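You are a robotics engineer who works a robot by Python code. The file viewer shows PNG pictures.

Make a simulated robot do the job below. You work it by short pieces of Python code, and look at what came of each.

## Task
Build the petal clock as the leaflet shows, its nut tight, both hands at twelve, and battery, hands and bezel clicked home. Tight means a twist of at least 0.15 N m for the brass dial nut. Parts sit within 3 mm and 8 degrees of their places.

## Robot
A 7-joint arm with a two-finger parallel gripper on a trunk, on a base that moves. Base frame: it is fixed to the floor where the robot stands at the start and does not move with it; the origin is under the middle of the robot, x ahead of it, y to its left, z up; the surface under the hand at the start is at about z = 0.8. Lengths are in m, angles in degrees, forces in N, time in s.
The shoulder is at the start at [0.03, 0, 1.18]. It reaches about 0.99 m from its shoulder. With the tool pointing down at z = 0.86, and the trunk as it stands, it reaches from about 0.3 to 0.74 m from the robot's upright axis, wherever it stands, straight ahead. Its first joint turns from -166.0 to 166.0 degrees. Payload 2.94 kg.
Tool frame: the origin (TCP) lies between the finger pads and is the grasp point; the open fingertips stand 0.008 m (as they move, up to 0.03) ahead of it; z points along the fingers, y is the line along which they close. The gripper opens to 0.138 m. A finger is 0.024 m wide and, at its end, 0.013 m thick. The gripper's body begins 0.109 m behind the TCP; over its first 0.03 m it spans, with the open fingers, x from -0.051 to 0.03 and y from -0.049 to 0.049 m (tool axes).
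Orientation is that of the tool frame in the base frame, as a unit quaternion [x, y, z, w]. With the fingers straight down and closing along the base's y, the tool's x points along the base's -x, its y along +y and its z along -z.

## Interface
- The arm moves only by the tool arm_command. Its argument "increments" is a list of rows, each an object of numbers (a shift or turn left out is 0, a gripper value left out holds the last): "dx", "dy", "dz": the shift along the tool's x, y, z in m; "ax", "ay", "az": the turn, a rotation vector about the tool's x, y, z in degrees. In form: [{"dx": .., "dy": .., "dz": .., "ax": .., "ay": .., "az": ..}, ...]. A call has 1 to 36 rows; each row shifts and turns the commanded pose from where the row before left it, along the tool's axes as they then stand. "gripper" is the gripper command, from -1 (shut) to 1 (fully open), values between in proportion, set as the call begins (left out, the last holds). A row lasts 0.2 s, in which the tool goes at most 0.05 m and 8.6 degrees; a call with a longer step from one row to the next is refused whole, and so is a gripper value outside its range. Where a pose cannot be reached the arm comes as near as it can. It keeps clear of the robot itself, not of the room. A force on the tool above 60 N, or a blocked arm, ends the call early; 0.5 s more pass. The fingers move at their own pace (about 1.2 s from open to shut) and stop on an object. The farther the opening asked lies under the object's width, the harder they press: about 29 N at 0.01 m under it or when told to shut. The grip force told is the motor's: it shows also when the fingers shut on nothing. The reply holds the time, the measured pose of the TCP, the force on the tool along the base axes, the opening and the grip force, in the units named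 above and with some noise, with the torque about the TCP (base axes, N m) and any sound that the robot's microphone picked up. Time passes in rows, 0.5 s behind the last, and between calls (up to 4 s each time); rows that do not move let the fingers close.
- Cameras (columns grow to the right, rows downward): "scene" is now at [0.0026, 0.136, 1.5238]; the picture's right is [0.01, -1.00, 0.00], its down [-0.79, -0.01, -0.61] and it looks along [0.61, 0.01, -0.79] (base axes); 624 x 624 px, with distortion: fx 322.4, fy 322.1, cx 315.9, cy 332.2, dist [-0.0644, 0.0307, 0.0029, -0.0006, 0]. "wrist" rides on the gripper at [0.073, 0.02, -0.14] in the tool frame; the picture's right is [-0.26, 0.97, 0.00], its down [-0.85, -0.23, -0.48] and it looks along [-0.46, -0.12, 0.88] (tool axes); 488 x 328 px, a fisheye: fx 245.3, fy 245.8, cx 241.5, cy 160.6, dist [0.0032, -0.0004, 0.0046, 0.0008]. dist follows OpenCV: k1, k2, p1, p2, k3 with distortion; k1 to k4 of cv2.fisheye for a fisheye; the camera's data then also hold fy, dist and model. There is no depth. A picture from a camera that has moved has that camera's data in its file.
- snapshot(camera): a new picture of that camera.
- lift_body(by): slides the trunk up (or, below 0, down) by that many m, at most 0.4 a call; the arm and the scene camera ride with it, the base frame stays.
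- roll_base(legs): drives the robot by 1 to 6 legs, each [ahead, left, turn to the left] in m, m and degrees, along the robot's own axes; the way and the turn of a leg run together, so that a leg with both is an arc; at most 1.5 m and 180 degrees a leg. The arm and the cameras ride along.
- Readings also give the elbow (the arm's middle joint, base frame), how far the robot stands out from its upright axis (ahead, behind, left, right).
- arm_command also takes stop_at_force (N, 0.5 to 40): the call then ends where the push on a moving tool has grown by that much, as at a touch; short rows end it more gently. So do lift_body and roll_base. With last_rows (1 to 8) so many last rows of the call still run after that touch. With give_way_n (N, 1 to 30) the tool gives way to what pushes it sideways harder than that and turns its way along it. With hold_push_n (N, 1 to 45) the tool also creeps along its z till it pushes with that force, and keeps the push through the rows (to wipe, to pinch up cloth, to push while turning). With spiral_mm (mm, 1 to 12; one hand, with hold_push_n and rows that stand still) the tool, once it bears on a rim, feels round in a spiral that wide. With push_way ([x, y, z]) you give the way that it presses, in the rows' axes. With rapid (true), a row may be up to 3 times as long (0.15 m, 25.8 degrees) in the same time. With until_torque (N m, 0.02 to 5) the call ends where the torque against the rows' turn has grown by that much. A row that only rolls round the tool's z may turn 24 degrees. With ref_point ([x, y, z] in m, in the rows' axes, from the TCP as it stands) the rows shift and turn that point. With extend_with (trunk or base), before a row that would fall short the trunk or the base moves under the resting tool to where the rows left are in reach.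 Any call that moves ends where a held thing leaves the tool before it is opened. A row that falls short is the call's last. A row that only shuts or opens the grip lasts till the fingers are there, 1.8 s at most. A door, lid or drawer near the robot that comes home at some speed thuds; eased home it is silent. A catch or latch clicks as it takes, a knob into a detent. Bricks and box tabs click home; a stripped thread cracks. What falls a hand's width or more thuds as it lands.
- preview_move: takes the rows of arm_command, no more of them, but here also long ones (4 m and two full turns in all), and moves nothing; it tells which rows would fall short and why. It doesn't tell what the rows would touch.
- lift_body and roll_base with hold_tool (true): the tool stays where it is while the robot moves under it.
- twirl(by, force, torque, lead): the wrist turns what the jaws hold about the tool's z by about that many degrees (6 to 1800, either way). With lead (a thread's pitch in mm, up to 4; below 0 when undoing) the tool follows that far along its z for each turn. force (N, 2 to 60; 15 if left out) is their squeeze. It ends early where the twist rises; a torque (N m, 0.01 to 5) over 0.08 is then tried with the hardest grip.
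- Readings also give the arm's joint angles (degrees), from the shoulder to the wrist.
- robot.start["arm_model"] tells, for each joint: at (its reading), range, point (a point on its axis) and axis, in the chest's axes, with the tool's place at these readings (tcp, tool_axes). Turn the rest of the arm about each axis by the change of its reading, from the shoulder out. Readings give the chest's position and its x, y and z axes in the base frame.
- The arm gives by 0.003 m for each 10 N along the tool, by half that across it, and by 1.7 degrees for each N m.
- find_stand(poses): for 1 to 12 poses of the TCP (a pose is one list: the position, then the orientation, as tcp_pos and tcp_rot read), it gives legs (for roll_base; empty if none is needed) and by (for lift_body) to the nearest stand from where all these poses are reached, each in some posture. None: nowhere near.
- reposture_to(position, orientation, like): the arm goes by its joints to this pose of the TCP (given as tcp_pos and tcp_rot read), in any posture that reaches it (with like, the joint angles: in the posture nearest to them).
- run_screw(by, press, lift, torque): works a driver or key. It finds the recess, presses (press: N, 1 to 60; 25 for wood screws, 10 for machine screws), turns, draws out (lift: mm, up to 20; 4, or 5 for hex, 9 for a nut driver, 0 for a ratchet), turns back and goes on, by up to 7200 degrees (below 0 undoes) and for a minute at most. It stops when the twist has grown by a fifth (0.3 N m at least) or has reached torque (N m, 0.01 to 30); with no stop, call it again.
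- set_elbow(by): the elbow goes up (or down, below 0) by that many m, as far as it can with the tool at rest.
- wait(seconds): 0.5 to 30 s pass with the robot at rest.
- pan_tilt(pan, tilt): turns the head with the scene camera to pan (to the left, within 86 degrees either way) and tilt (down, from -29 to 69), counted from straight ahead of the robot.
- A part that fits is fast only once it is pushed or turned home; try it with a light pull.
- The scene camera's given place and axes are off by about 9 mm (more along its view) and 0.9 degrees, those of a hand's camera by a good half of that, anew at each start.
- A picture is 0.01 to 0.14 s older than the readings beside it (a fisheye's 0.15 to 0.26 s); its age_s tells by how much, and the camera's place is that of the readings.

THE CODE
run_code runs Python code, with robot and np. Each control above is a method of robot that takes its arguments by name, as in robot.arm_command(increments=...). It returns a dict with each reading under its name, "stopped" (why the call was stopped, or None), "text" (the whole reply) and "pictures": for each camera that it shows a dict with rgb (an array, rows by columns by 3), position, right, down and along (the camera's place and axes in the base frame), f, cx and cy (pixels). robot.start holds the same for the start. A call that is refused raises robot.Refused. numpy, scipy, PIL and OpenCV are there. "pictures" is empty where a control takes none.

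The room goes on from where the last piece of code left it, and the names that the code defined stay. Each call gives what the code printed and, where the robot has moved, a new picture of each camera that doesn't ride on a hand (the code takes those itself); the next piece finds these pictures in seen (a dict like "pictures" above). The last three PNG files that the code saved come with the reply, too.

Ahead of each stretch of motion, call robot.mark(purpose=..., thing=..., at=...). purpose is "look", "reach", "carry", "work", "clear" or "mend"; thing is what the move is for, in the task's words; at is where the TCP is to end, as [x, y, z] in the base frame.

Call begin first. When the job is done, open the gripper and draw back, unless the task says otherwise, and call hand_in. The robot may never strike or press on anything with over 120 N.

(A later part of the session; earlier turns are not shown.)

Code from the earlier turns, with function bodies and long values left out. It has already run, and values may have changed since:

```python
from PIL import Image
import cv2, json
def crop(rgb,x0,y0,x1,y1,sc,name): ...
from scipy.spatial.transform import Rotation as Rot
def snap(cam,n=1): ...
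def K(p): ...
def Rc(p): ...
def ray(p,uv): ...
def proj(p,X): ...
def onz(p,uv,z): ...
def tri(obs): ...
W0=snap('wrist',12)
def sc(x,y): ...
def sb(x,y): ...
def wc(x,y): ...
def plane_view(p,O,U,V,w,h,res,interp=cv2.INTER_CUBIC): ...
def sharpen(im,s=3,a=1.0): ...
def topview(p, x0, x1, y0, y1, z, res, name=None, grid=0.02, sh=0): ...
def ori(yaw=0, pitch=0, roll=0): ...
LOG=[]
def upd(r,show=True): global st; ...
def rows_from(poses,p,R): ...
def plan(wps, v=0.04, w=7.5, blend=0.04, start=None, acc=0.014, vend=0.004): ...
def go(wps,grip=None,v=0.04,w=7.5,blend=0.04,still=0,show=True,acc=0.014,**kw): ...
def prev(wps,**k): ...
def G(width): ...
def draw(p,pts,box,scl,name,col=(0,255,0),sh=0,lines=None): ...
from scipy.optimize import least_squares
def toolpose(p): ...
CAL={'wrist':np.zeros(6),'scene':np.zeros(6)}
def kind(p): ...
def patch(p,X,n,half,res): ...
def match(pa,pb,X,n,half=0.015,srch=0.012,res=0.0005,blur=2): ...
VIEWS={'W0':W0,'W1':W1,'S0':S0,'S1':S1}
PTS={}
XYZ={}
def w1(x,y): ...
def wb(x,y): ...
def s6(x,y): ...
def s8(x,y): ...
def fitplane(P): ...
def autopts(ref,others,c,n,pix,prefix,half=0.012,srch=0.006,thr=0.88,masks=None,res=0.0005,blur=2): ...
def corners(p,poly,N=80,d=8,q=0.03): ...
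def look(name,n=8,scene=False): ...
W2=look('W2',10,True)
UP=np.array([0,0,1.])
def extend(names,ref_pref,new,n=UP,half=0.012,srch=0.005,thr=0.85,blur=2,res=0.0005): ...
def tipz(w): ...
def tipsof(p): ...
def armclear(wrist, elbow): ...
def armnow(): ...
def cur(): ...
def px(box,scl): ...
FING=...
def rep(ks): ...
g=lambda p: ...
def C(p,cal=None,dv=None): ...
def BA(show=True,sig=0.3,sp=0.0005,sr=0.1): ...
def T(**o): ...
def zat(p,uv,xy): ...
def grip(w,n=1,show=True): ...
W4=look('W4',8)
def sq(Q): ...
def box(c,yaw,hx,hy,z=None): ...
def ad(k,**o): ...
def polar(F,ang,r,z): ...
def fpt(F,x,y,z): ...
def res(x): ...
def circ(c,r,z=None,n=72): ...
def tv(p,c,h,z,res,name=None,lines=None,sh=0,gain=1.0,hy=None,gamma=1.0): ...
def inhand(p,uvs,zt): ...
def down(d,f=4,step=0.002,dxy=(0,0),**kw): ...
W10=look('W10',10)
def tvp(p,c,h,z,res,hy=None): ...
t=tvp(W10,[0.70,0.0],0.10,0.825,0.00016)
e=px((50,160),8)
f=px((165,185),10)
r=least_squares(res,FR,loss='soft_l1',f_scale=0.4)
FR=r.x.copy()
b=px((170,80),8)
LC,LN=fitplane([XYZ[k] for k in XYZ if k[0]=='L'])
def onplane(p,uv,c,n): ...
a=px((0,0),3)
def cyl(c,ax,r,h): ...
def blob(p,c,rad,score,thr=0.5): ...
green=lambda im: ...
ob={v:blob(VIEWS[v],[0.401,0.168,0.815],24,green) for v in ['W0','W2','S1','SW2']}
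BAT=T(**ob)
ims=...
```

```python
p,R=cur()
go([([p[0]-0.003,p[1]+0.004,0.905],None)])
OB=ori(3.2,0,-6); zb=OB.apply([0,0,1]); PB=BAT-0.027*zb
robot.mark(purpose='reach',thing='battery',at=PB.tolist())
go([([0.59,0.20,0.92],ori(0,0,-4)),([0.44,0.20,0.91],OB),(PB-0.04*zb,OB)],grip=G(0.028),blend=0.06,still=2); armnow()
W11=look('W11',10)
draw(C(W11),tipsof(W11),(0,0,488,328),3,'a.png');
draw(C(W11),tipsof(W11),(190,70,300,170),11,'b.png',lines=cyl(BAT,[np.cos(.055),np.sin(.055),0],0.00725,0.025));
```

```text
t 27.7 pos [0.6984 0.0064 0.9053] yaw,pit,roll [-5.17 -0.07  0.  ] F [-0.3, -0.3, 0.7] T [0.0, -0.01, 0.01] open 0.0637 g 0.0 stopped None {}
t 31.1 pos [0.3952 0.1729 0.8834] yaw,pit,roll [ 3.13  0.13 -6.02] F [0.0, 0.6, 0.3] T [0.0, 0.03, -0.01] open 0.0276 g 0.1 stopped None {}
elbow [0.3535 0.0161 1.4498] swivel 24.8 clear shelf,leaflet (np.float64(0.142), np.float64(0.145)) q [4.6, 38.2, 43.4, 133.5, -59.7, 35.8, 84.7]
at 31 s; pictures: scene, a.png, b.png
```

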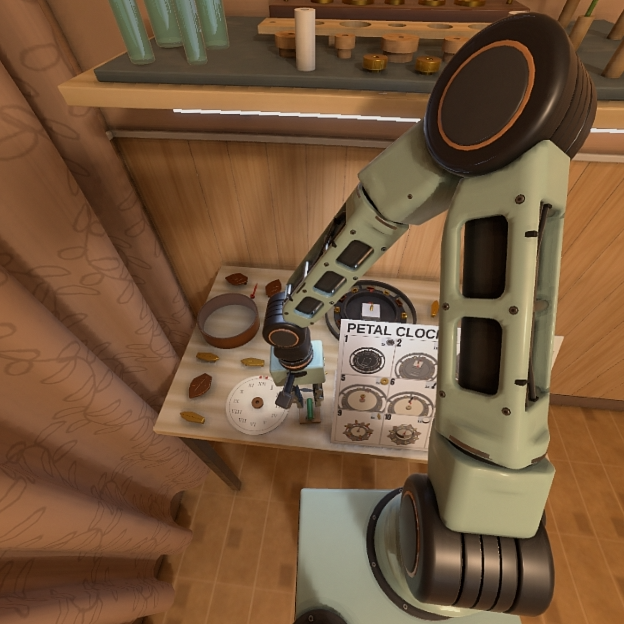

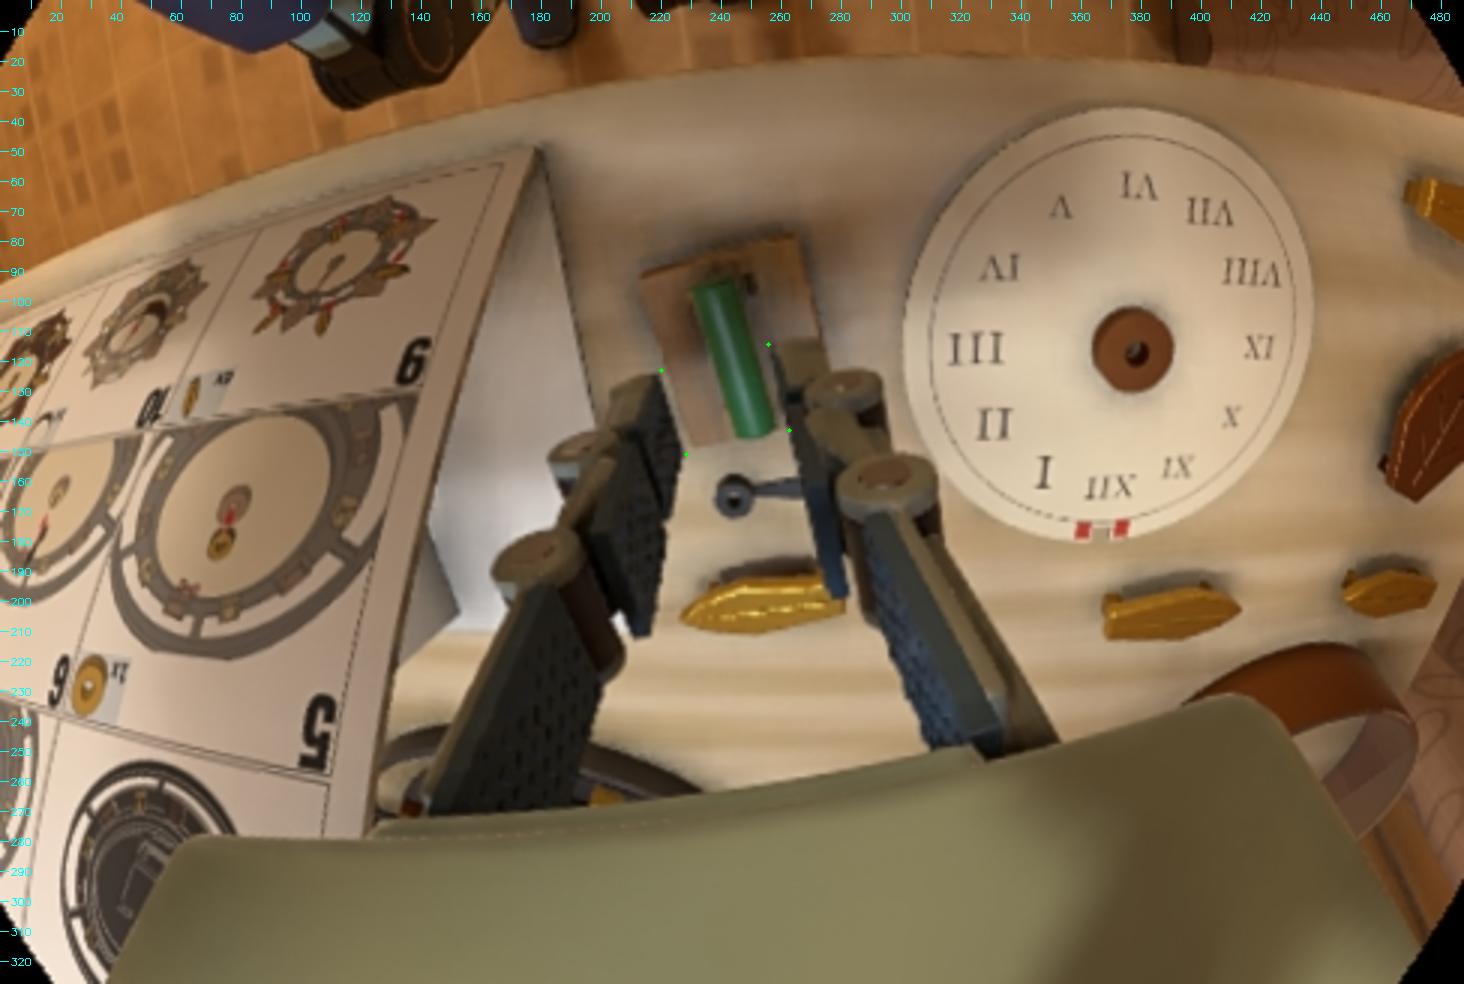

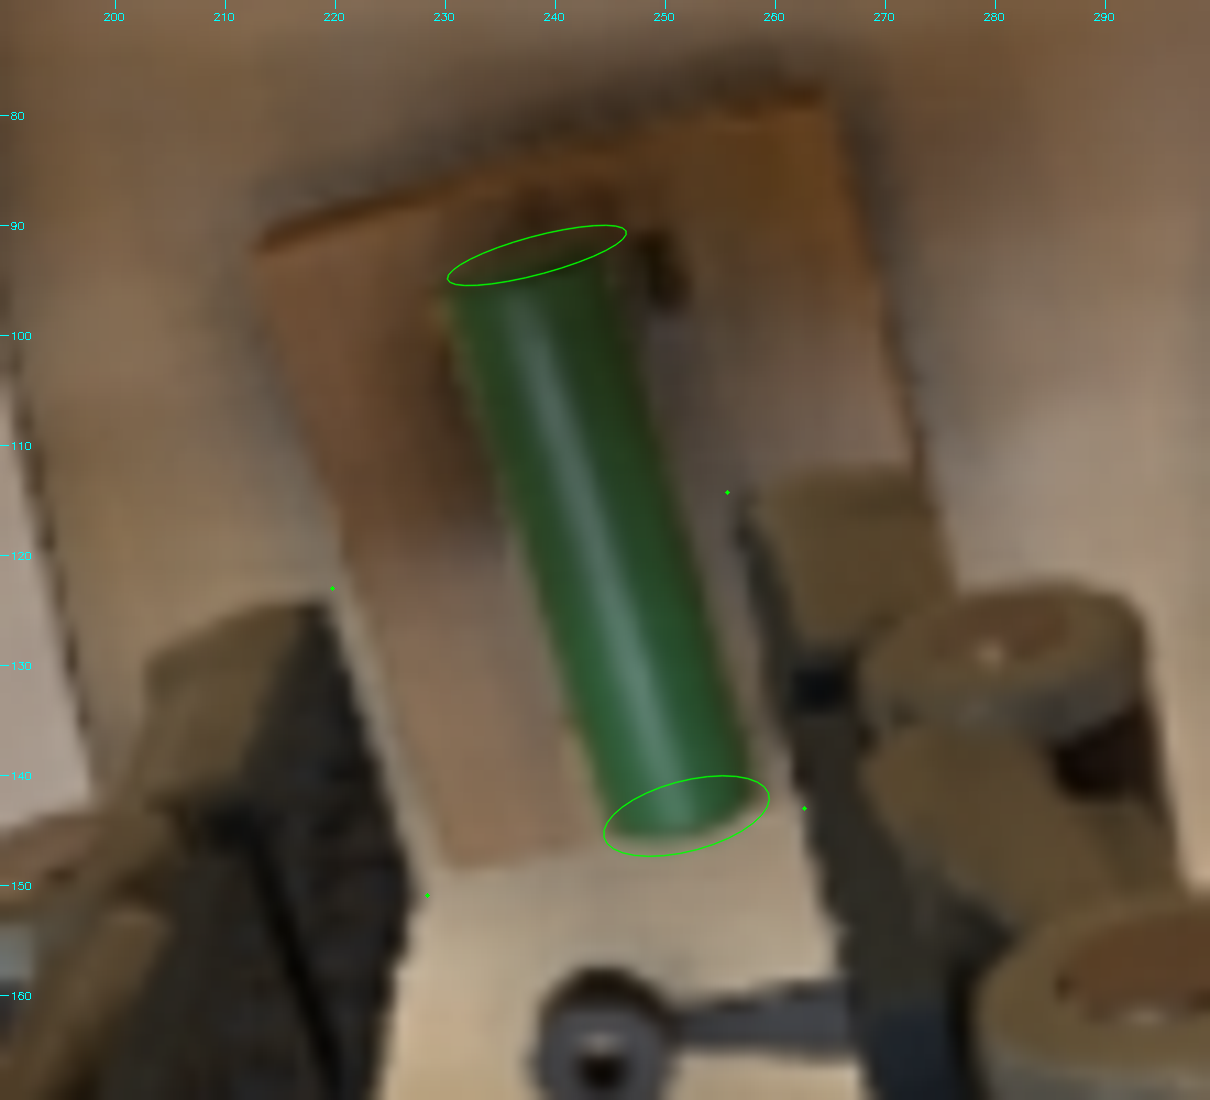

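```python
extend([k for k in XYZ if k[0]=='D' and k not in('D0','D1','D2','D3')],['W0'],'W11',half=0.012,blur=3,thr=0.8)
extend(['notch'],['W3'],'W11',half=0.012,blur=3,thr=0.8)
for k in ['D0','D1','D2','D3','hub','nut','red','hh','nutc']: PTS.pop(k,None); XYZ.pop(k,None)
PTS['bat']={v:blob(VIEWS[v],BAT,rad,green) for v,rad in [('W0',24),('W2',24),('S1',24),('SW2',24),('W11',32)]}
BA(sig=0.3,show=False); rep(['bat','notch','D12','D5','D13']); print(CAL)
BAT=XYZ['bat'].copy(); print(VIEWS['W11']['dv'])
PB=BAT-0.0262*zb
go([(PB-0.015*zb,OB),(PB,None)],v=0.015,still=1)
W12=look('W12',8)
draw(C(W12),tipsof(W12),(190,80,300,180),11,'b.png',lines=cyl(BAT,[np.cos(.055),np.sin(.055),0],0.007,0.025)); print(PB)
```

```text
W11 12 of 16
W11 1 of 1
bat [0.3974 0.1689 0.8179] {'W0': [0.2, 0.1], 'W2': [0.1, 0.1], 'S1': [0.0, -0.1], 'SW2': [-0.1, -0.2], 'W11': [-0.2, -0.2]}
notch [0.4901 0.291  0.8011] {'W3': [-0.2, -0.1], 'W2': [-0.1, -0.4], 'W0': [-0.0, -0.1], 'S1': [0.2, -0.1], 'SW2': [-0.0, 0.1], 'W4': [0.1, 0.3], 'W11': [0.2, -0.0]}
D12 [0.4668 0.2887 0.8013] {'S0': [0.1, 0.1], 'W0': [0.0, 0.1], 'W1': [-0.1, 0.1], 'W2': [0.0, -0.2], 'SW2': [0.2, -0.0], 'W11': [0.1, -0.0]}
D5 [0.41   0.2408 0.8011] {'S0': [0.1, 0.0], 'W0': [0.0, 0.0], 'W1': [-0.0, 0.0], 'W2': [0.0, -0.1], 'SW2': [-0.0, 0.0]}
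D13 [0.3612 0.302  0.8009] {'S0': [-0.0, -0.2], 'W0': [0.1, -0.1], 'W1': [-0.1, -0.1], 'SW2': [0.0, -0.0]}
{'wrist': array([-0.0003,  0.0066, -0.0001,  0.0005,  0.0025, -0.0157]), 'scene': array([-0.0047, -0.0068, -0.0068, -0.0148, -0.0012, -0.0061])}
[-0.0001  0.0004  0.0001  0.0021 -0.0001 -0.0002]
t 32.4 pos [0.3978 0.1726 0.8444] yaw,pit,roll [ 3.15 -0.08 -6.02] F [-0.1, -0.2, -0.2] T [0.02, 0.05, -0.02] open 0.0276 g 0.2 stopped None {}
[0.3972 0.1717 0.844 ]
at 32 s; pictures: scene, b.png
```

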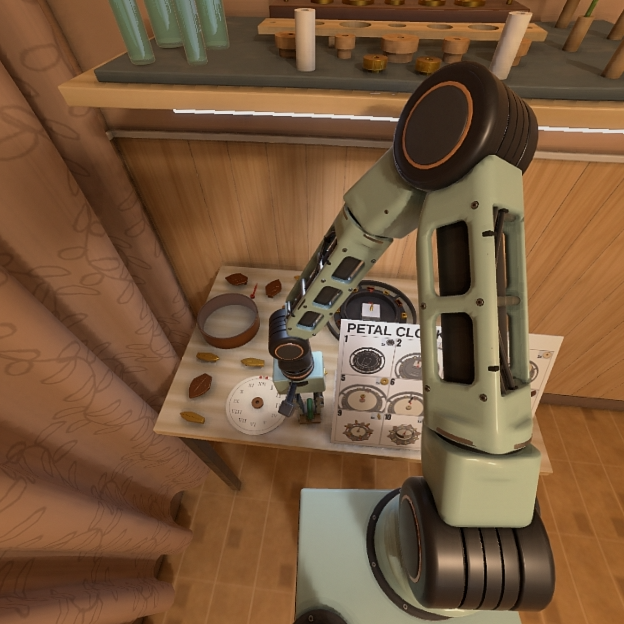

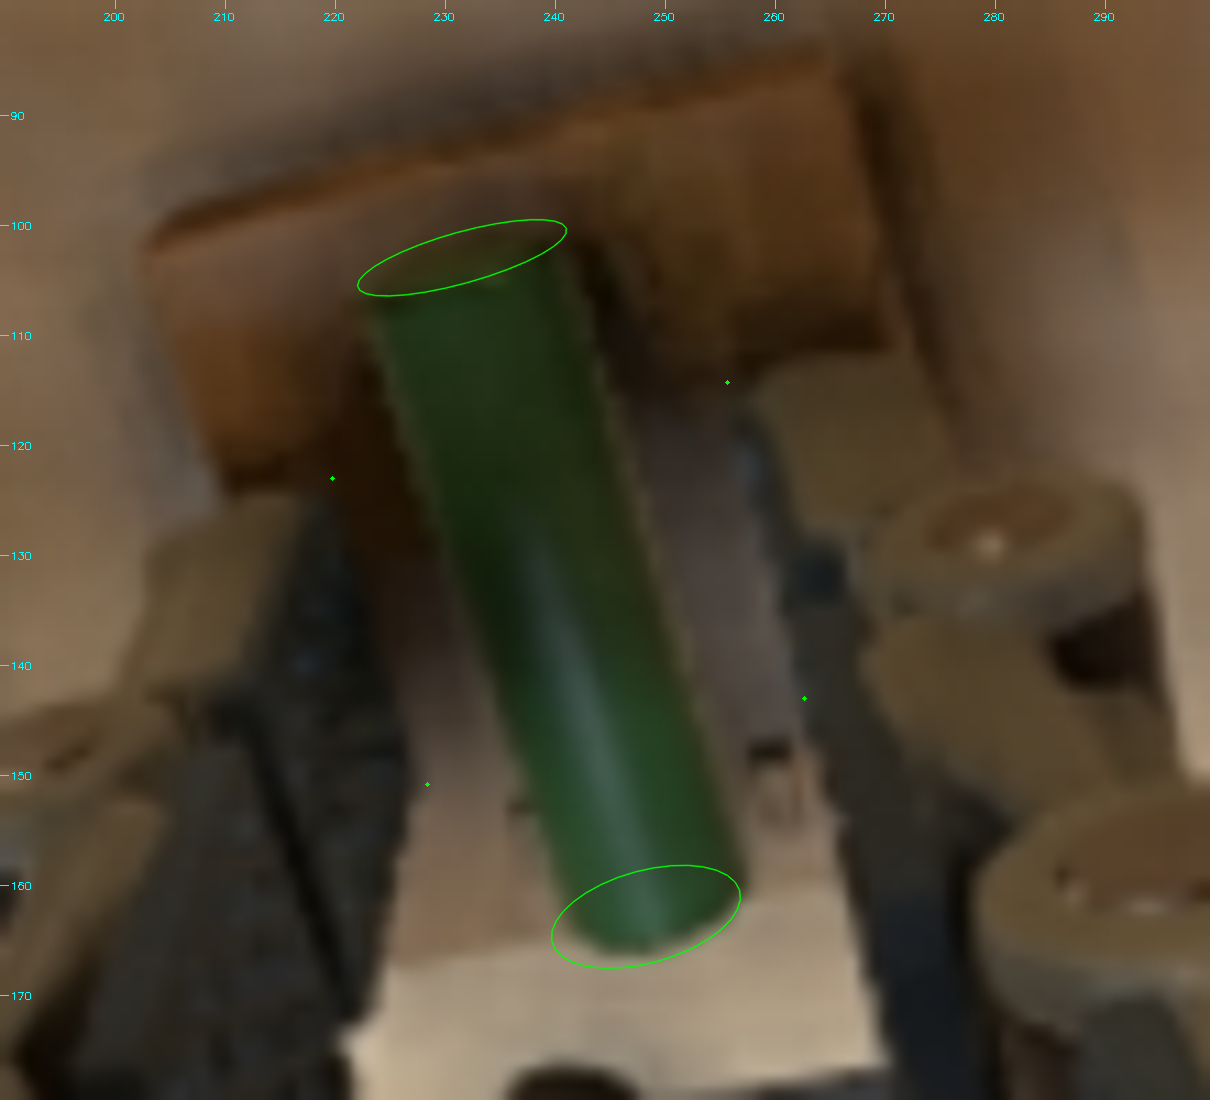

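```python
r=grip(0.002)
W13=look('W13',8)
if r['opening']>0.011:
    BH=np.mean([XYZ[k] for k in ['poFR','poFL','poNR','poNL']],0); print(BH,(XYZ['cuR']+XYZ['cuL'])/2)
    robot.mark(purpose='carry',thing='battery',at=[0.651,0.0046,0.843])
    OH=ori(FR[2]-90)
    go([(PB-0.05*zb,OB),([0.53,0.205,0.905],ori(-8,0,-3)),([0.645,0.07,0.905],ori(-70)),([0.651,0.0046,0.895],OH),([0.651,0.0046,0.872],OH)],blend=0.04,still=2); armnow()
    W14=look('W14',10)
    draw(C(W14),tipsof(W14),(0,0,488,328),3,'a.png');
    draw(C(W14),tipsof(W14),(190,70,300,180),11,'b.png');
```

```text
t 33.1 pos [0.3973 0.1736 0.8444] yaw,pit,roll [ 3.59 -0.   -6.03] F [-0.4, 1.2, 0.4] T [0.0, -0.01, 0.0] open 0.0142 g 28.3 stopped None {}
[0.6512 0.0047 0.8173] [0.6513 0.0045 0.821 ]
t 37.6 pos [0.6495 0.0023 0.8721] yaw,pit,roll [-95.35   0.    -0.04] F [-0.1, 0.0, -0.3] T [-0.01, 0.0, 0.03] open 0.0142 g 29.3 stopped None {}
elbow [ 0.4013 -0.0733  1.3783] swivel 20.1 clear shelf,leaflet (np.float64(0.069), np.float64(0.186)) q [18.8, 51.9, 25.6, 92.5, -30.2, 42.6, 116.2]
at 38 s; pictures: scene, a.png, b.png
```

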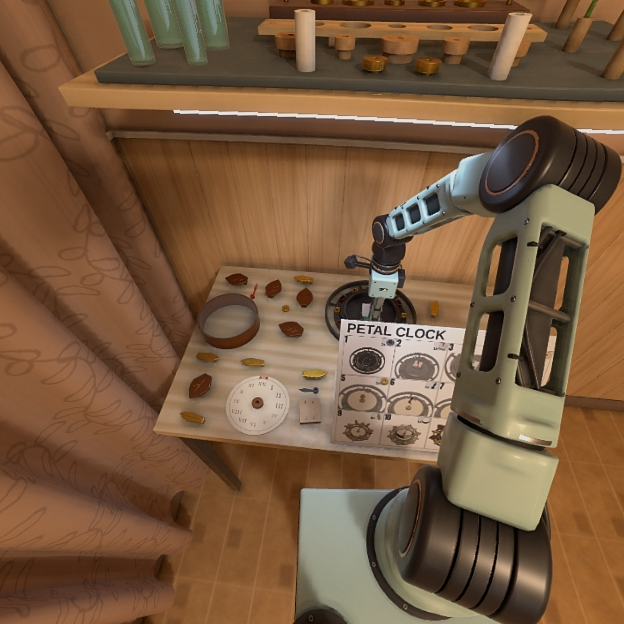

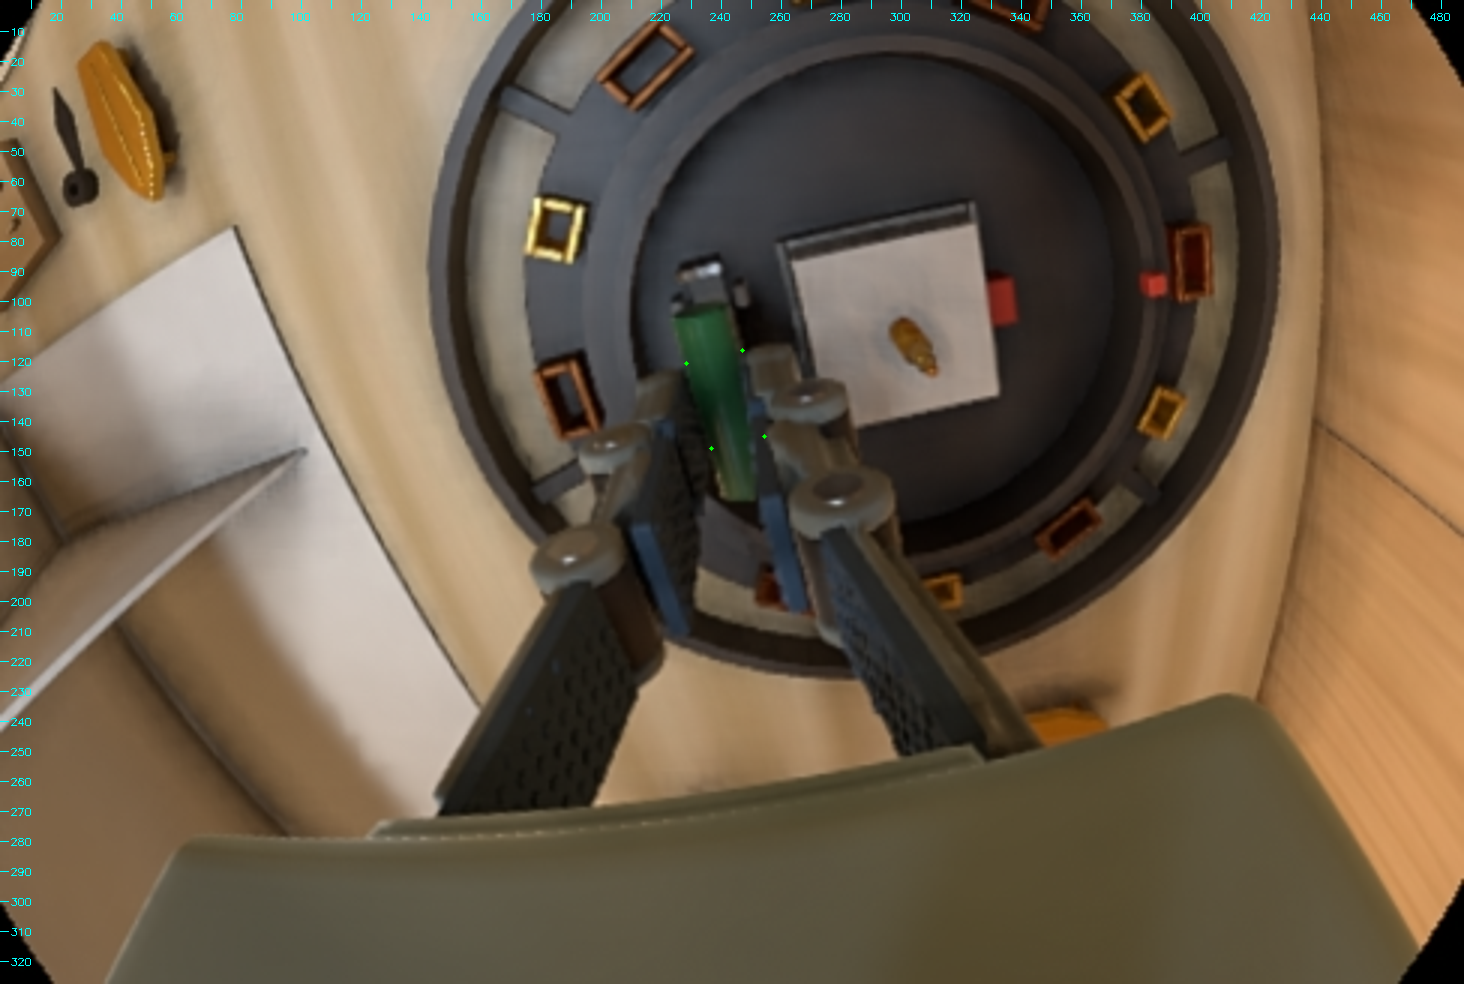

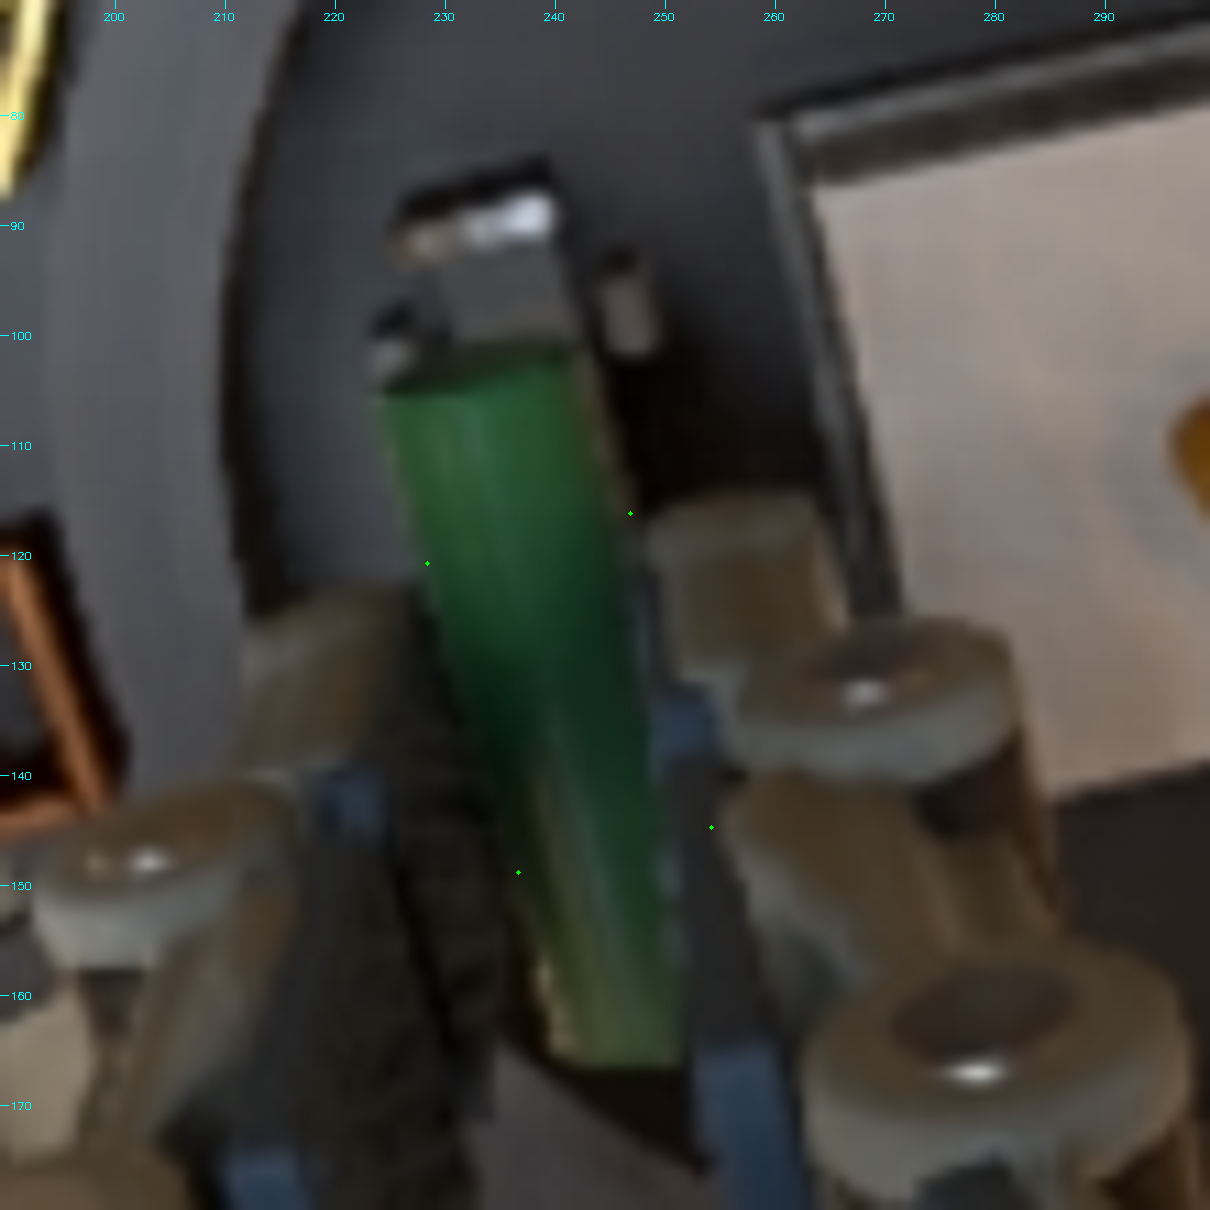

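```python
def tipz(w): return 0.0297-(0.067-np.sqrt(0.067**2-(w/2-0.02)**2))
print(tipz(0.1383),tipz(0.0775))
FING=[x for x in FING if x[0]=='W1']+[(v,[tp[0],tp[1],tipz(0.0775)],uv,s) for v,tp,uv,s in FING if v=='W2']
a=px((0,0),3); b=px((190,70),11)
ad('s7',W14=a(556,230)); ad('s8',W14=a(645,66)); ad('s6',W14=a(567,400)); ad('s11',W14=a(1143,107)); ad('s1',W14=a(1162,413)); ad('s2',W14=a(1069,529)); ad('s12',W14=a(1192,264))
ad('cuL',W14=b(474,228)); ad('poFL',W14=b(628,314))
# centre the socket picks by symmetry of each socket's rim
def symc(p,X,ang,hx,hy,res=0.0002,srch=0.002):
    R=Rot.from_euler('z',ang,degrees=True); u=R.apply([1,0,0]); v=R.apply([0,1,0])
    def g(hx,hy):
        i=np.arange(-round(hx/res),round(hx/res)+1)*res; j=np.arange(-round(hy/res),round(hy/res)+1)*res
        P=X+i[:,None,None]*u+j[None,:,None]*v; uv=proj(C(p),P.reshape(-1,3)).reshape(len(i),len(j),2).astype(np.float32)
        return cv2.remap(p['rgbf'].astype(np.float32),uv[...,0],uv[...,1],cv2.INTER_CUBIC)
    return g(hx,hy)
BA(sig=0.3)
rep([k for k in PTS if k[0]=='s' or k[:2] in('cu','po')])
ks=list(range(1,13))
r=least_squares(res,FR,loss='soft_l1',f_scale=0.4); print(r.x,np.sqrt((r.fun**2).mean())); FR=r.x.copy()
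t_,R_=toolpose(W14); Q=C(W14,None,np.zeros(6))
draw(Q,None,(190,70,300,180),11,'b.png',lines=cyl(t_+R_.apply([0.0004,0,0.027]),R_.apply([1,0,0]),0.00725,0.025));
L=[box(np.r_[FR[:2],0.8245],FR[2],0.025,0.025)]+[box(polar(FR,-30*k,FR[3],FR[4]),FR[2]-30*k,0.004,0.008 if k%2==0 else 0.004) for k in range(12)]
tv(W14,FR,0.12,0.815,0.00019,'a.png',L,sh=4,gamma=0.7);
```

```text
0.008233257076558888 0.027022915823211865
wrist [-0.07  5.95 -0.39 -0.01  0.11 -0.9 ] sd [0.46 0.53 0.86 0.13 0.1  0.11]
scene [-5.33 -6.02 -6.91 -0.83 -0.05 -0.36] sd [1.45 1.64 1.35 0.13 0.11 0.13]
S0 105 rms 0.07 max 0.3 [-0.   -0.05  0.09  0.01 -0.   -0.01]
W0 124 rms 0.14 max 1.17 [-0.39  0.15 -0.19  0.   -0.06  0.06]
SW2 89 rms 0.08 max 0.29 [-0.02  0.1   0.01 -0.01 -0.01  0.01]
W1 87 rms 0.08 max 0.58 [ 0.35 -0.06  0.   -0.01  0.11  0.02]
W2 20 rms 0.14 max 0.36 [-0.58 -0.26  0.58 -0.1   0.01 -0.01]
W3 22 rms 0.22 max 0.74 [ 0.73 -0.29 -0.21  0.03 -0.08  0.02]
W11 14 rms 0.13 max 0.4 [-0.13  0.43  0.11  0.12 -0.   -0.01]
S1 11 rms 0.13 max 0.41 [ 0.04 -0.01 -0.06 -0.01  0.02  0.01]
W4 6 rms 0.46 max 1.5 [ 0.74  0.16  0.1  -0.1  -0.06 -0.03]
W7 11 rms 0.27 max 0.98 [-0.15  0.19  0.96  0.11  0.01 -0.03]
W5 13 rms 0.37 max 1.12 [-0.15 -0.28 -1.1  -0.02  0.09  0.06]
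W10 16 rms 0.26 max 1.25 [-0.49 -0.01  0.06 -0.02  0.07 -0.03]
W14 8 rms 0.2 max 0.48 [ 0.42 -0.04 -0.37  0.01 -0.03  0.  ]
[-0.1  0.6] [-0.4  0.5] [-0.3  0.6] [0.3 0.8] [ 0.2 -0.2] [ 0.1 -0.8] [-0.7  0.9] [-0.3 -0.3] 
s5 [ 0.6121 -0.041   0.8158] {'W7': [0.1, 0.0], 'W5': [0.2, 0.0], 'W3': [0.0, 0.1], 'W4': [-0.1, -0.1], 'W10': [-0.1, -0.0]}
s7 [0.6203 0.0568 0.8151] {'W7': [-0.4, 0.0], 'W4': [0.1, 0.3], 'W10': [-0.1, -1.2], 'W14': [0.2, -0.5]}
s8 [0.659  0.0892 0.8154] {'W7': [1.0, 0.1], 'W5': [-0.2, -0.1], 'W10': [-0.3, -0.2], 'W14': [0.1, -0.1]}
s9 [0.709  0.0976 0.816 ] {'W7': [0.2, -0.1], 'W5': [-0.4, -0.0], 'W3': [0.3, 0.2], 'W0': [0.1, -0.0], 'W10': [-0.1, 0.0]}
s10 [0.7565 0.0811 0.8157] {'W5': [-0.2, -0.2], 'W3': [0.1, 0.1], 'W0': [0.2, 0.2]}
s11 [0.7892 0.0422 0.8172] {'W7': [-0.4, -0.1], 'W0': [0.1, 0.2], 'W10': [0.0, 0.2], 'W14': [-0.2, -0.2]}
s1 [ 0.7814 -0.0561  0.8163] {'W7': [-0.2, -0.1], 'W0': [0.2, 0.3], 'W10': [0.2, -0.1], 'W14': [0.1, 0.1]}
s2 [ 0.7424 -0.089   0.8155] {'W7': [-0.0, 0.2], 'W0': [-0.2, 0.0], 'W14': [-0.1, -0.2]}
s3 [ 0.6919 -0.0976  0.8163] {'W5': [1.1, 0.5], 'W3': [0.6, 0.1], 'W0': [-0.3, -0.1], 'W10': [-0.3, -0.2]}
s4 [ 0.6442 -0.0803  0.8154] {'W5': [0.1, 0.7], 'W3': [0.1, -0.2], 'W0': [0.2, -1.1], 'W10': [-0.1, 0.0]}
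s6 [0.6029 0.0094 0.8168] {'W5': [0.4, -0.5], 'W3': [0.1, 0.0], 'W4': [-0.2, 0.3], 'W14': [0.1, 0.1]}
cuR [ 0.6484 -0.0223  0.8212] {'W10': [0.3, 0.1], 'W3': [-0.1, -0.2], 'W0': [-0.3, -0.3], 'W5': [-0.2, 0.3]}
cuL [0.653  0.032  0.8205] {'W10': [0.2, 0.1], 'W3': [-0.0, -0.7], 'W0': [-0.2, 0.3], 'W14': [-0.0, 0.1]}
poFR [ 0.6579 -0.0123  0.8175] {'W10': [0.1, 0.1], 'W3': [0.1, 0.1], 'W5': [-0.5, -0.2]}
poFL [0.6611 0.0211 0.8171] {'W10': [0.1, 0.1], 'W3': [0.3, -0.0], 'W0': [0.1, -0.1], 'W14': [-0.1, 0.3]}
poNR [ 0.6402 -0.0112  0.8177] {'W10': [-0.1, -0.0], 'W3': [-0.2, 0.0], 'W5': [0.6, 0.0]}
poNL [0.6434 0.0225 0.8167] {'W10': [0.1, 0.1], 'W3': [-0.6, -0.2]}
[ 0.7008  0.0003 -4.9696  0.0982  0.8158  0.0274  0.8144] 0.4035828618769324
at 38 s; pictures: b.png, a.png
```

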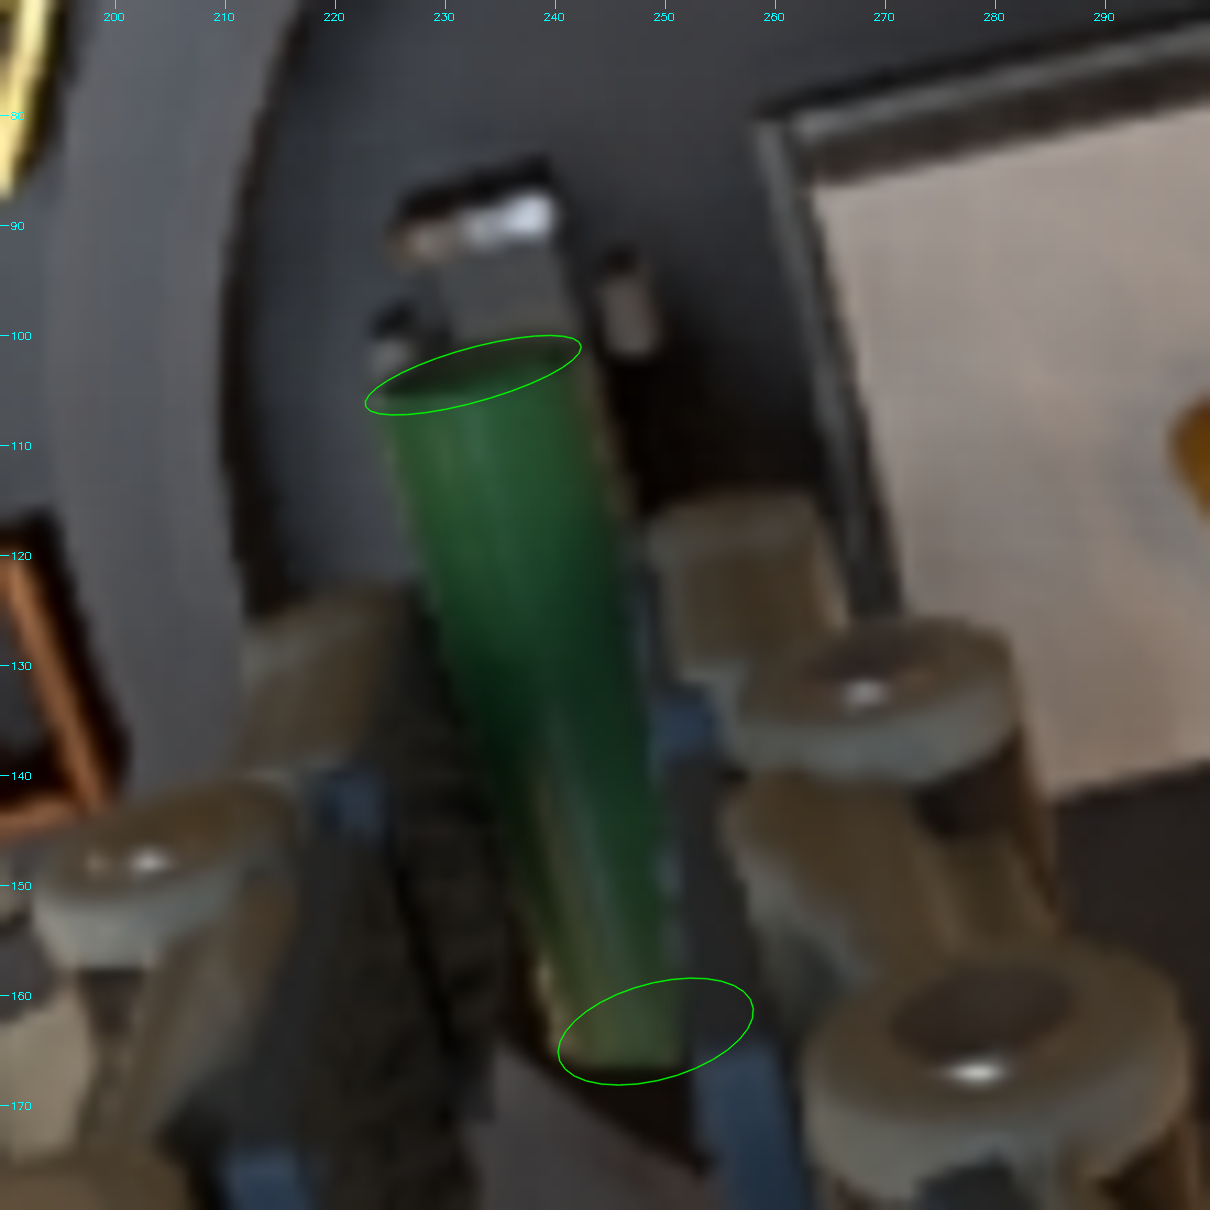

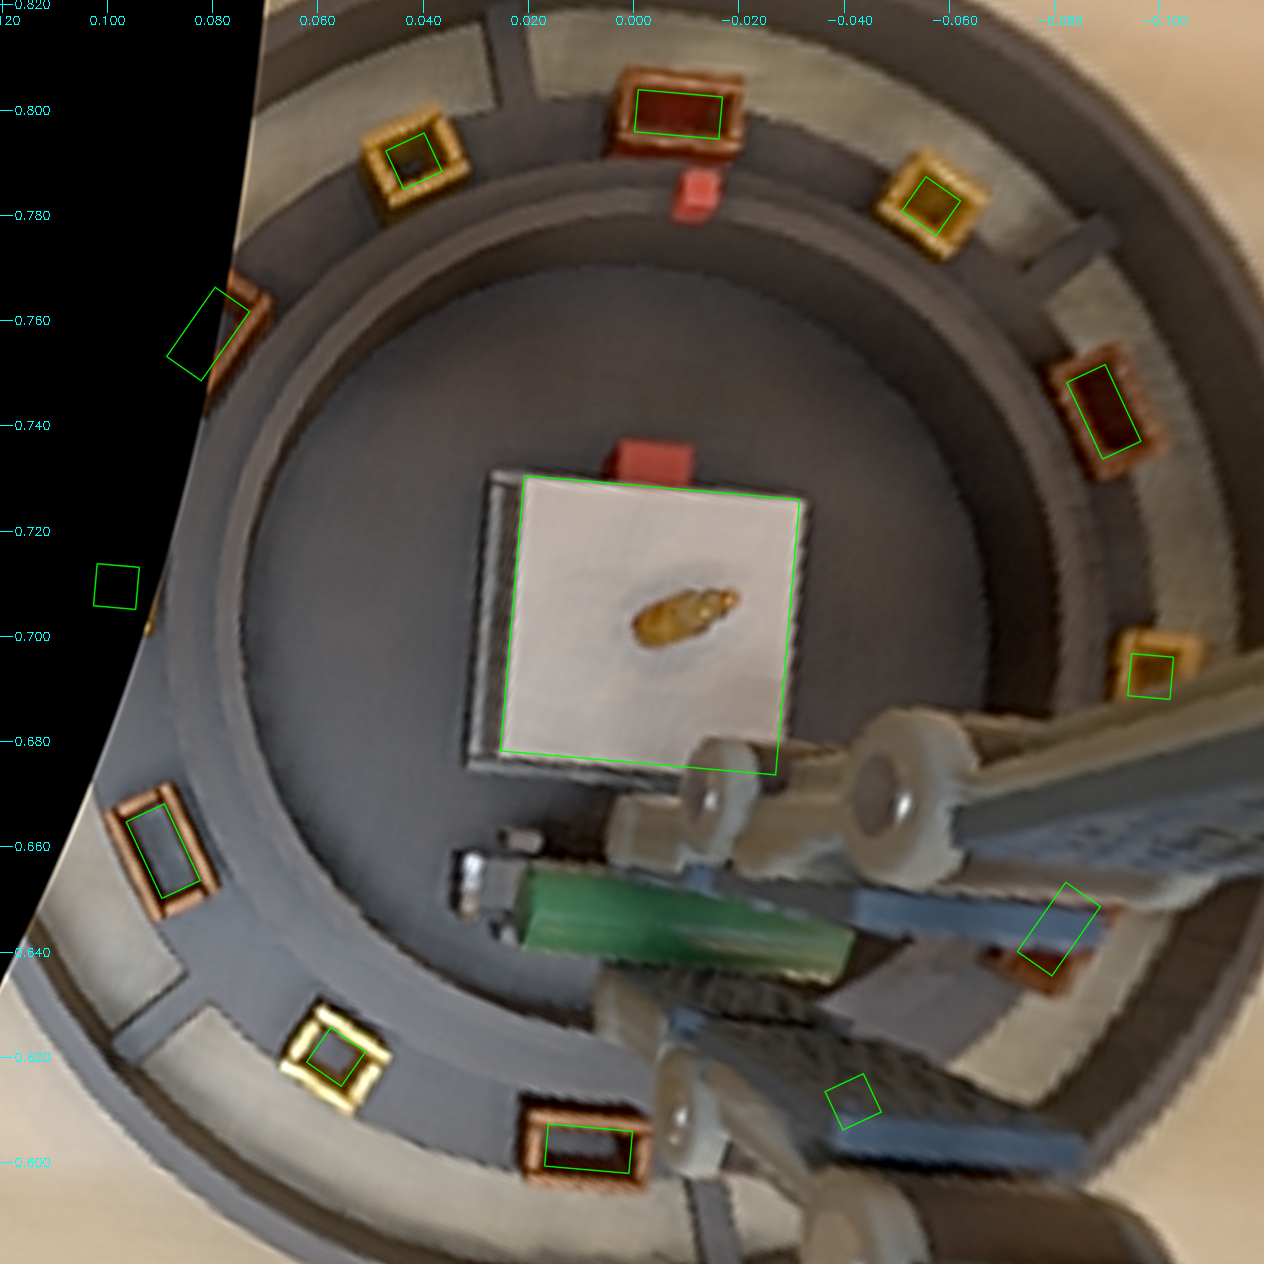

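```python
tb=np.array([0.6504,0.004])
go([([*tb,0.863],OH),([*tb,0.859],None)],v=0.005,acc=0.01,still=1)
p,R=cur()
if np.linalg.norm(p[:2]-tb)>0.0005: go([([*tb,0.8565],OH)],v=0.002,acc=0.01,still=1)
W15=look('W15',8)
draw(C(W15),None,(190,70,300,180),11,'b.png',sh=0.4,lines=[box([0.6507,0.0049,0.8208],FR[2],0.0065,0.027)]);
```

```text
t 38.6 pos [0.6497 0.0029 0.8569] yaw,pit,roll [-94.81  -0.47  -0.08] F [-0.7, 0.0, 0.0] T [0.02, 0.0, -0.01] open 0.0142 g 28.0 stopped None {}
t 39.2 pos [0.6508 0.0067 0.858 ] yaw,pit,roll [-94.8    0.06  -0.06] F [1.0, -0.4, -1.4] T [-0.04, 0.0, 0.01] open 0.0142 g 29.4 stopped None {}
at 39 s; pictures: scene, b.png
```

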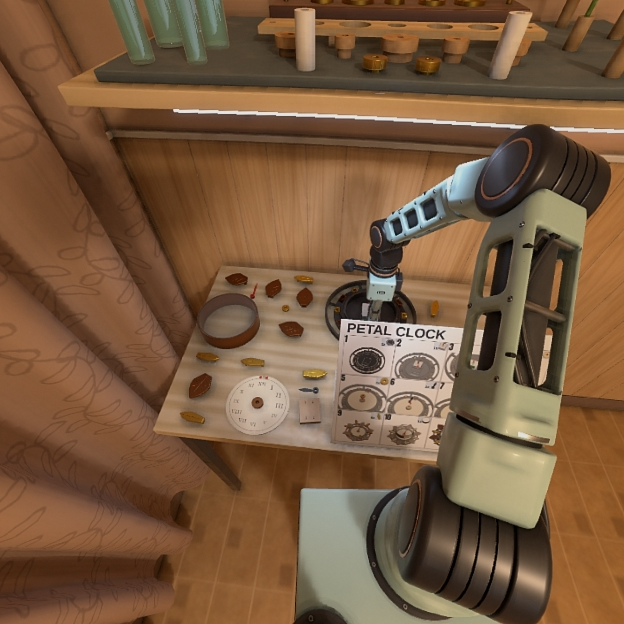

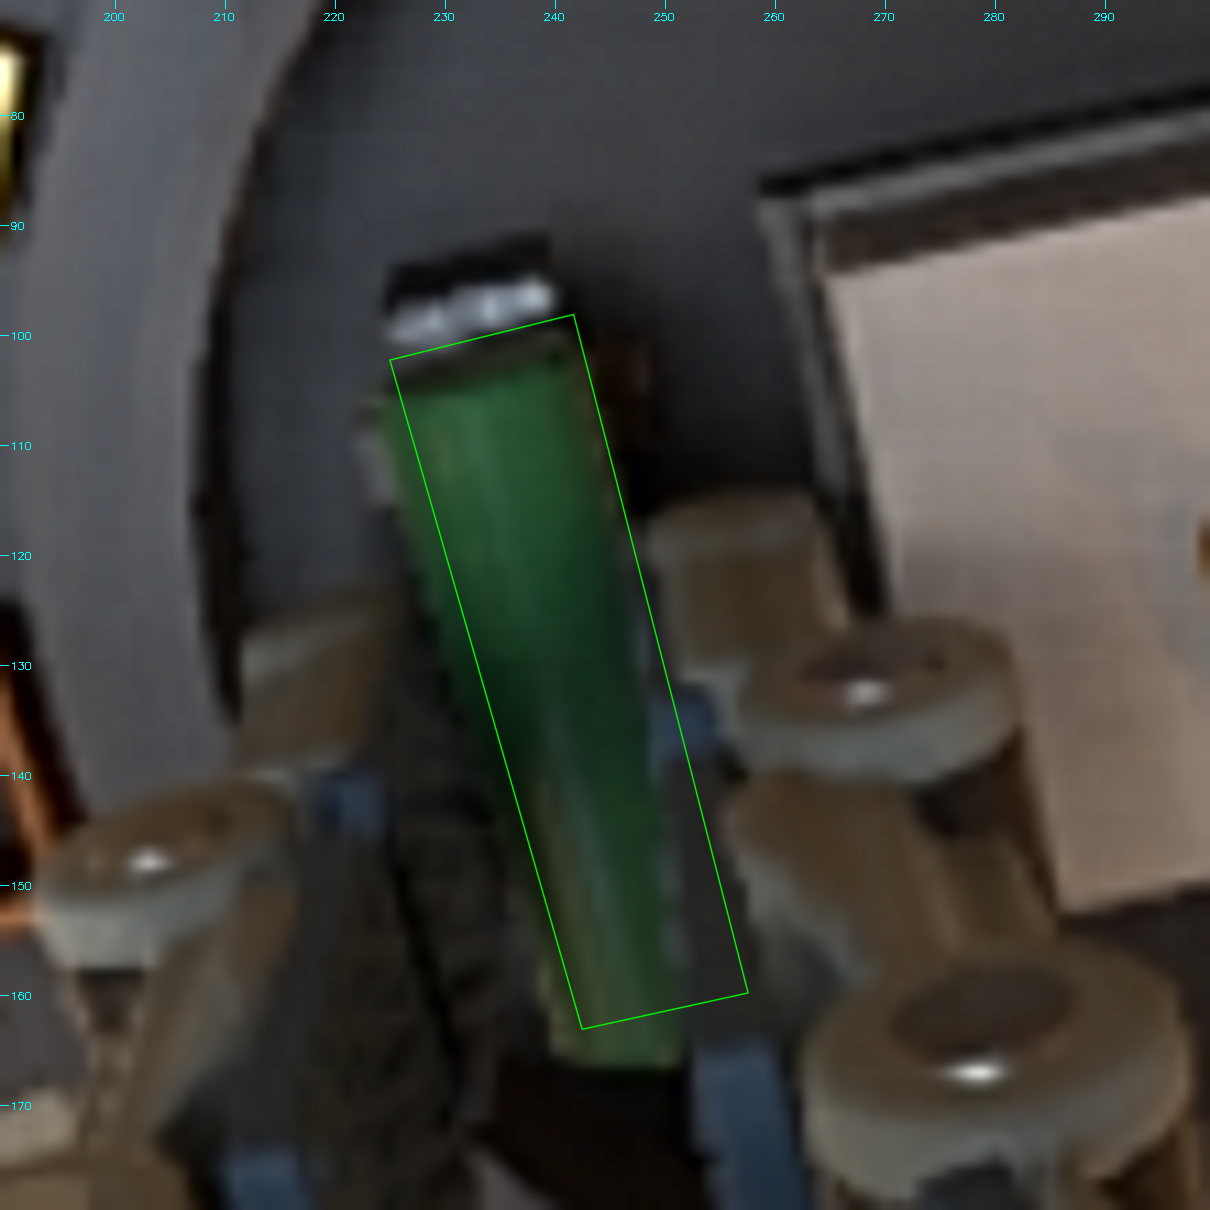

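```python
for l in LOG[-3:]: print(l['tcp_pos'],l['tcp_rot'],l['joint angles'],l['chest position'])
def fingermask(p):
    # pixels taken by hand and held part (generous), for the wrist camera
    m=np.zeros((328,488),np.uint8); w=p.get('opening',0.03); t,R=toolpose(p); q=C(p,None,np.zeros(6))
    for s in(-1,1):
        for (z0,y0,y1),(z1,y2,y3) in [((tipz(w)+.002,w/2-.002,w/2+.017),(-0.01,w/2-.002,w/2+.024)),((-0.01,w/2-.002,w/2+.024),(-0.05,w/2-.002,w/2+.028)),((-0.05,w/2-.002,w/2+.028),(-0.11,0.0,0.05))]:
            P=[[x,s*y,z] for x in(-.018,.018) for (y,z) in[(y0,z0),(y1,z0),(y2,z1),(y3,z1)]]
            cv2.fillConvexPoly(m,cv2.convexHull(proj(q,t+R.apply(P)).astype(np.int32)),255)
    cv2.fillPoly(m,[np.array([(0,275),(120,270),(320,243),(415,226),(488,260),(488,328),(0,328)])],255)
    return m
def locate(new,ref,pts,half=0.012,srch=0.005,thr=0.8,sr=0.3,show=True,held=None):
    p=VIEWS[new]; p['dv']=np.zeros(6); refs=[ref] if isinstance(ref,str) else ref
    def free(q,X):
        m=fingermask(q); uv=proj(C(q),[X+[a*half,b*half,0] for a in(-1,0,1) for b in(-1,0,1)]).round().astype(int)
        return uv.min()>0 and uv[:,0].max()<488 and uv[:,1].max()<328 and not m[uv[:,1],uv[:,0]].any()
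    XX=[];UV=[]
    for X in pts:
        X=np.array(X,float)
        if not free(p,X): continue
        best=(None,thr)
        for rf in refs:
            if not free(VIEWS[rf],X): continue
            m,s=match(C(VIEWS[rf]),C(p),X,UP,half,srch,0.0004,1.5)
            if s>best[1]: best=(m,s)
        if best[0] is not None: XX.append(X); UV.append(best[0])
    XX=np.array(XX); UV=np.array(UV); pri=np.r_[[0.002]*3,[np.radians(sr)]*3]
    if len(XX)<2: print('locate: too few',len(XX)); return None
    r=least_squares(lambda x:np.r_[((proj(C(p,None,x),XX)-UV)/0.3).ravel(),x/pri],np.zeros(6),x_scale=pri,loss='soft_l1'); p['dv']=r.x
    t,R=toolpose(p); tt,RR=truepose(p)
    if show: print('locate',new,len(XX),'rms',np.round(np.sqrt((r.fun[:-6]**2).mean())*0.3,2),'dv',np.round(r.x*([1000]*3+[57.3]*3),2),'tip err mm',np.round((tt+RR.apply([0,0,.028])-t-R.apply([0,0,.028]))*1000,2))
    return r.x
def truepose(p):
    t,R=toolpose(p); e=p.get('dv',np.zeros(6)); D=Rot.from_rotvec(e[3:]); return p['position']+e[:3]+D.apply(t-p['position']),D*R
SOCK=[polar(FR,-30*k,FR[3],FR[4]) for k in range(12)]
MOV=[fpt(FR,sx*.025,sy*.025,0.8245) for sx in(-1,1) for sy in(-1,1)]
locate('W15','W14',SOCK+MOV)
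print(truepose(W14)[0],truepose(W15)[0],toolpose(W15)[0])
r=upd(robot.wait(seconds=0.5)); W15b=look('W15b',8); locate('W15b','W14',SOCK+MOV); print(truepose(W15b)[0],r['tcp_pos'])
```

```text
[0.6485, 0.0011, 0.8701] [0.739, 0.673, -0.001, 0.0] [18.8, 51.9, 25.6, 92.5, -30.2, 42.6, 116.2] [0.0807, 0.0099, 1.182]
[0.6502, 0.0039, 0.8561] [0.736, 0.677, 0.002, -0.002] [19.3, 53.8, 26.3, 91.9, -31.5, 42.0, 116.4] [0.081, 0.0102, 1.1808]
[0.6509, 0.0042, 0.8579] [0.737, 0.676, -0.001, 0.0] [18.6, 53.6, 25.9, 91.8, -31.8, 42.1, 117.0] [0.0809, 0.0101, 1.1808]
locate W15 6 rms 0.09 dv [ 0.5  -1.32  0.7  -0.05 -0.04  0.01] tip err mm [ 0.61 -1.48  0.75]
[0.65   0.0023 0.8717] [0.6514 0.0052 0.8587] [0.6508 0.0067 0.858 ]
t 39.7 pos [0.6509 0.007  0.8581] yaw,pit,roll [-94.76   0.04  -0.06] F [-0.6, -0.2, 0.1] T [0.01, 0.02, -0.01] open 0.0142 g 29.1 stopped None {}
locate W15b 6 rms 0.09 dv [ 0.17 -1.42  0.25 -0.05 -0.01 -0.02] tip err mm [ 0.18 -1.55  0.31]
[0.651  0.0055 0.8584] [0.6509, 0.0045, 0.858]
at 40 s; pictures: scene
```

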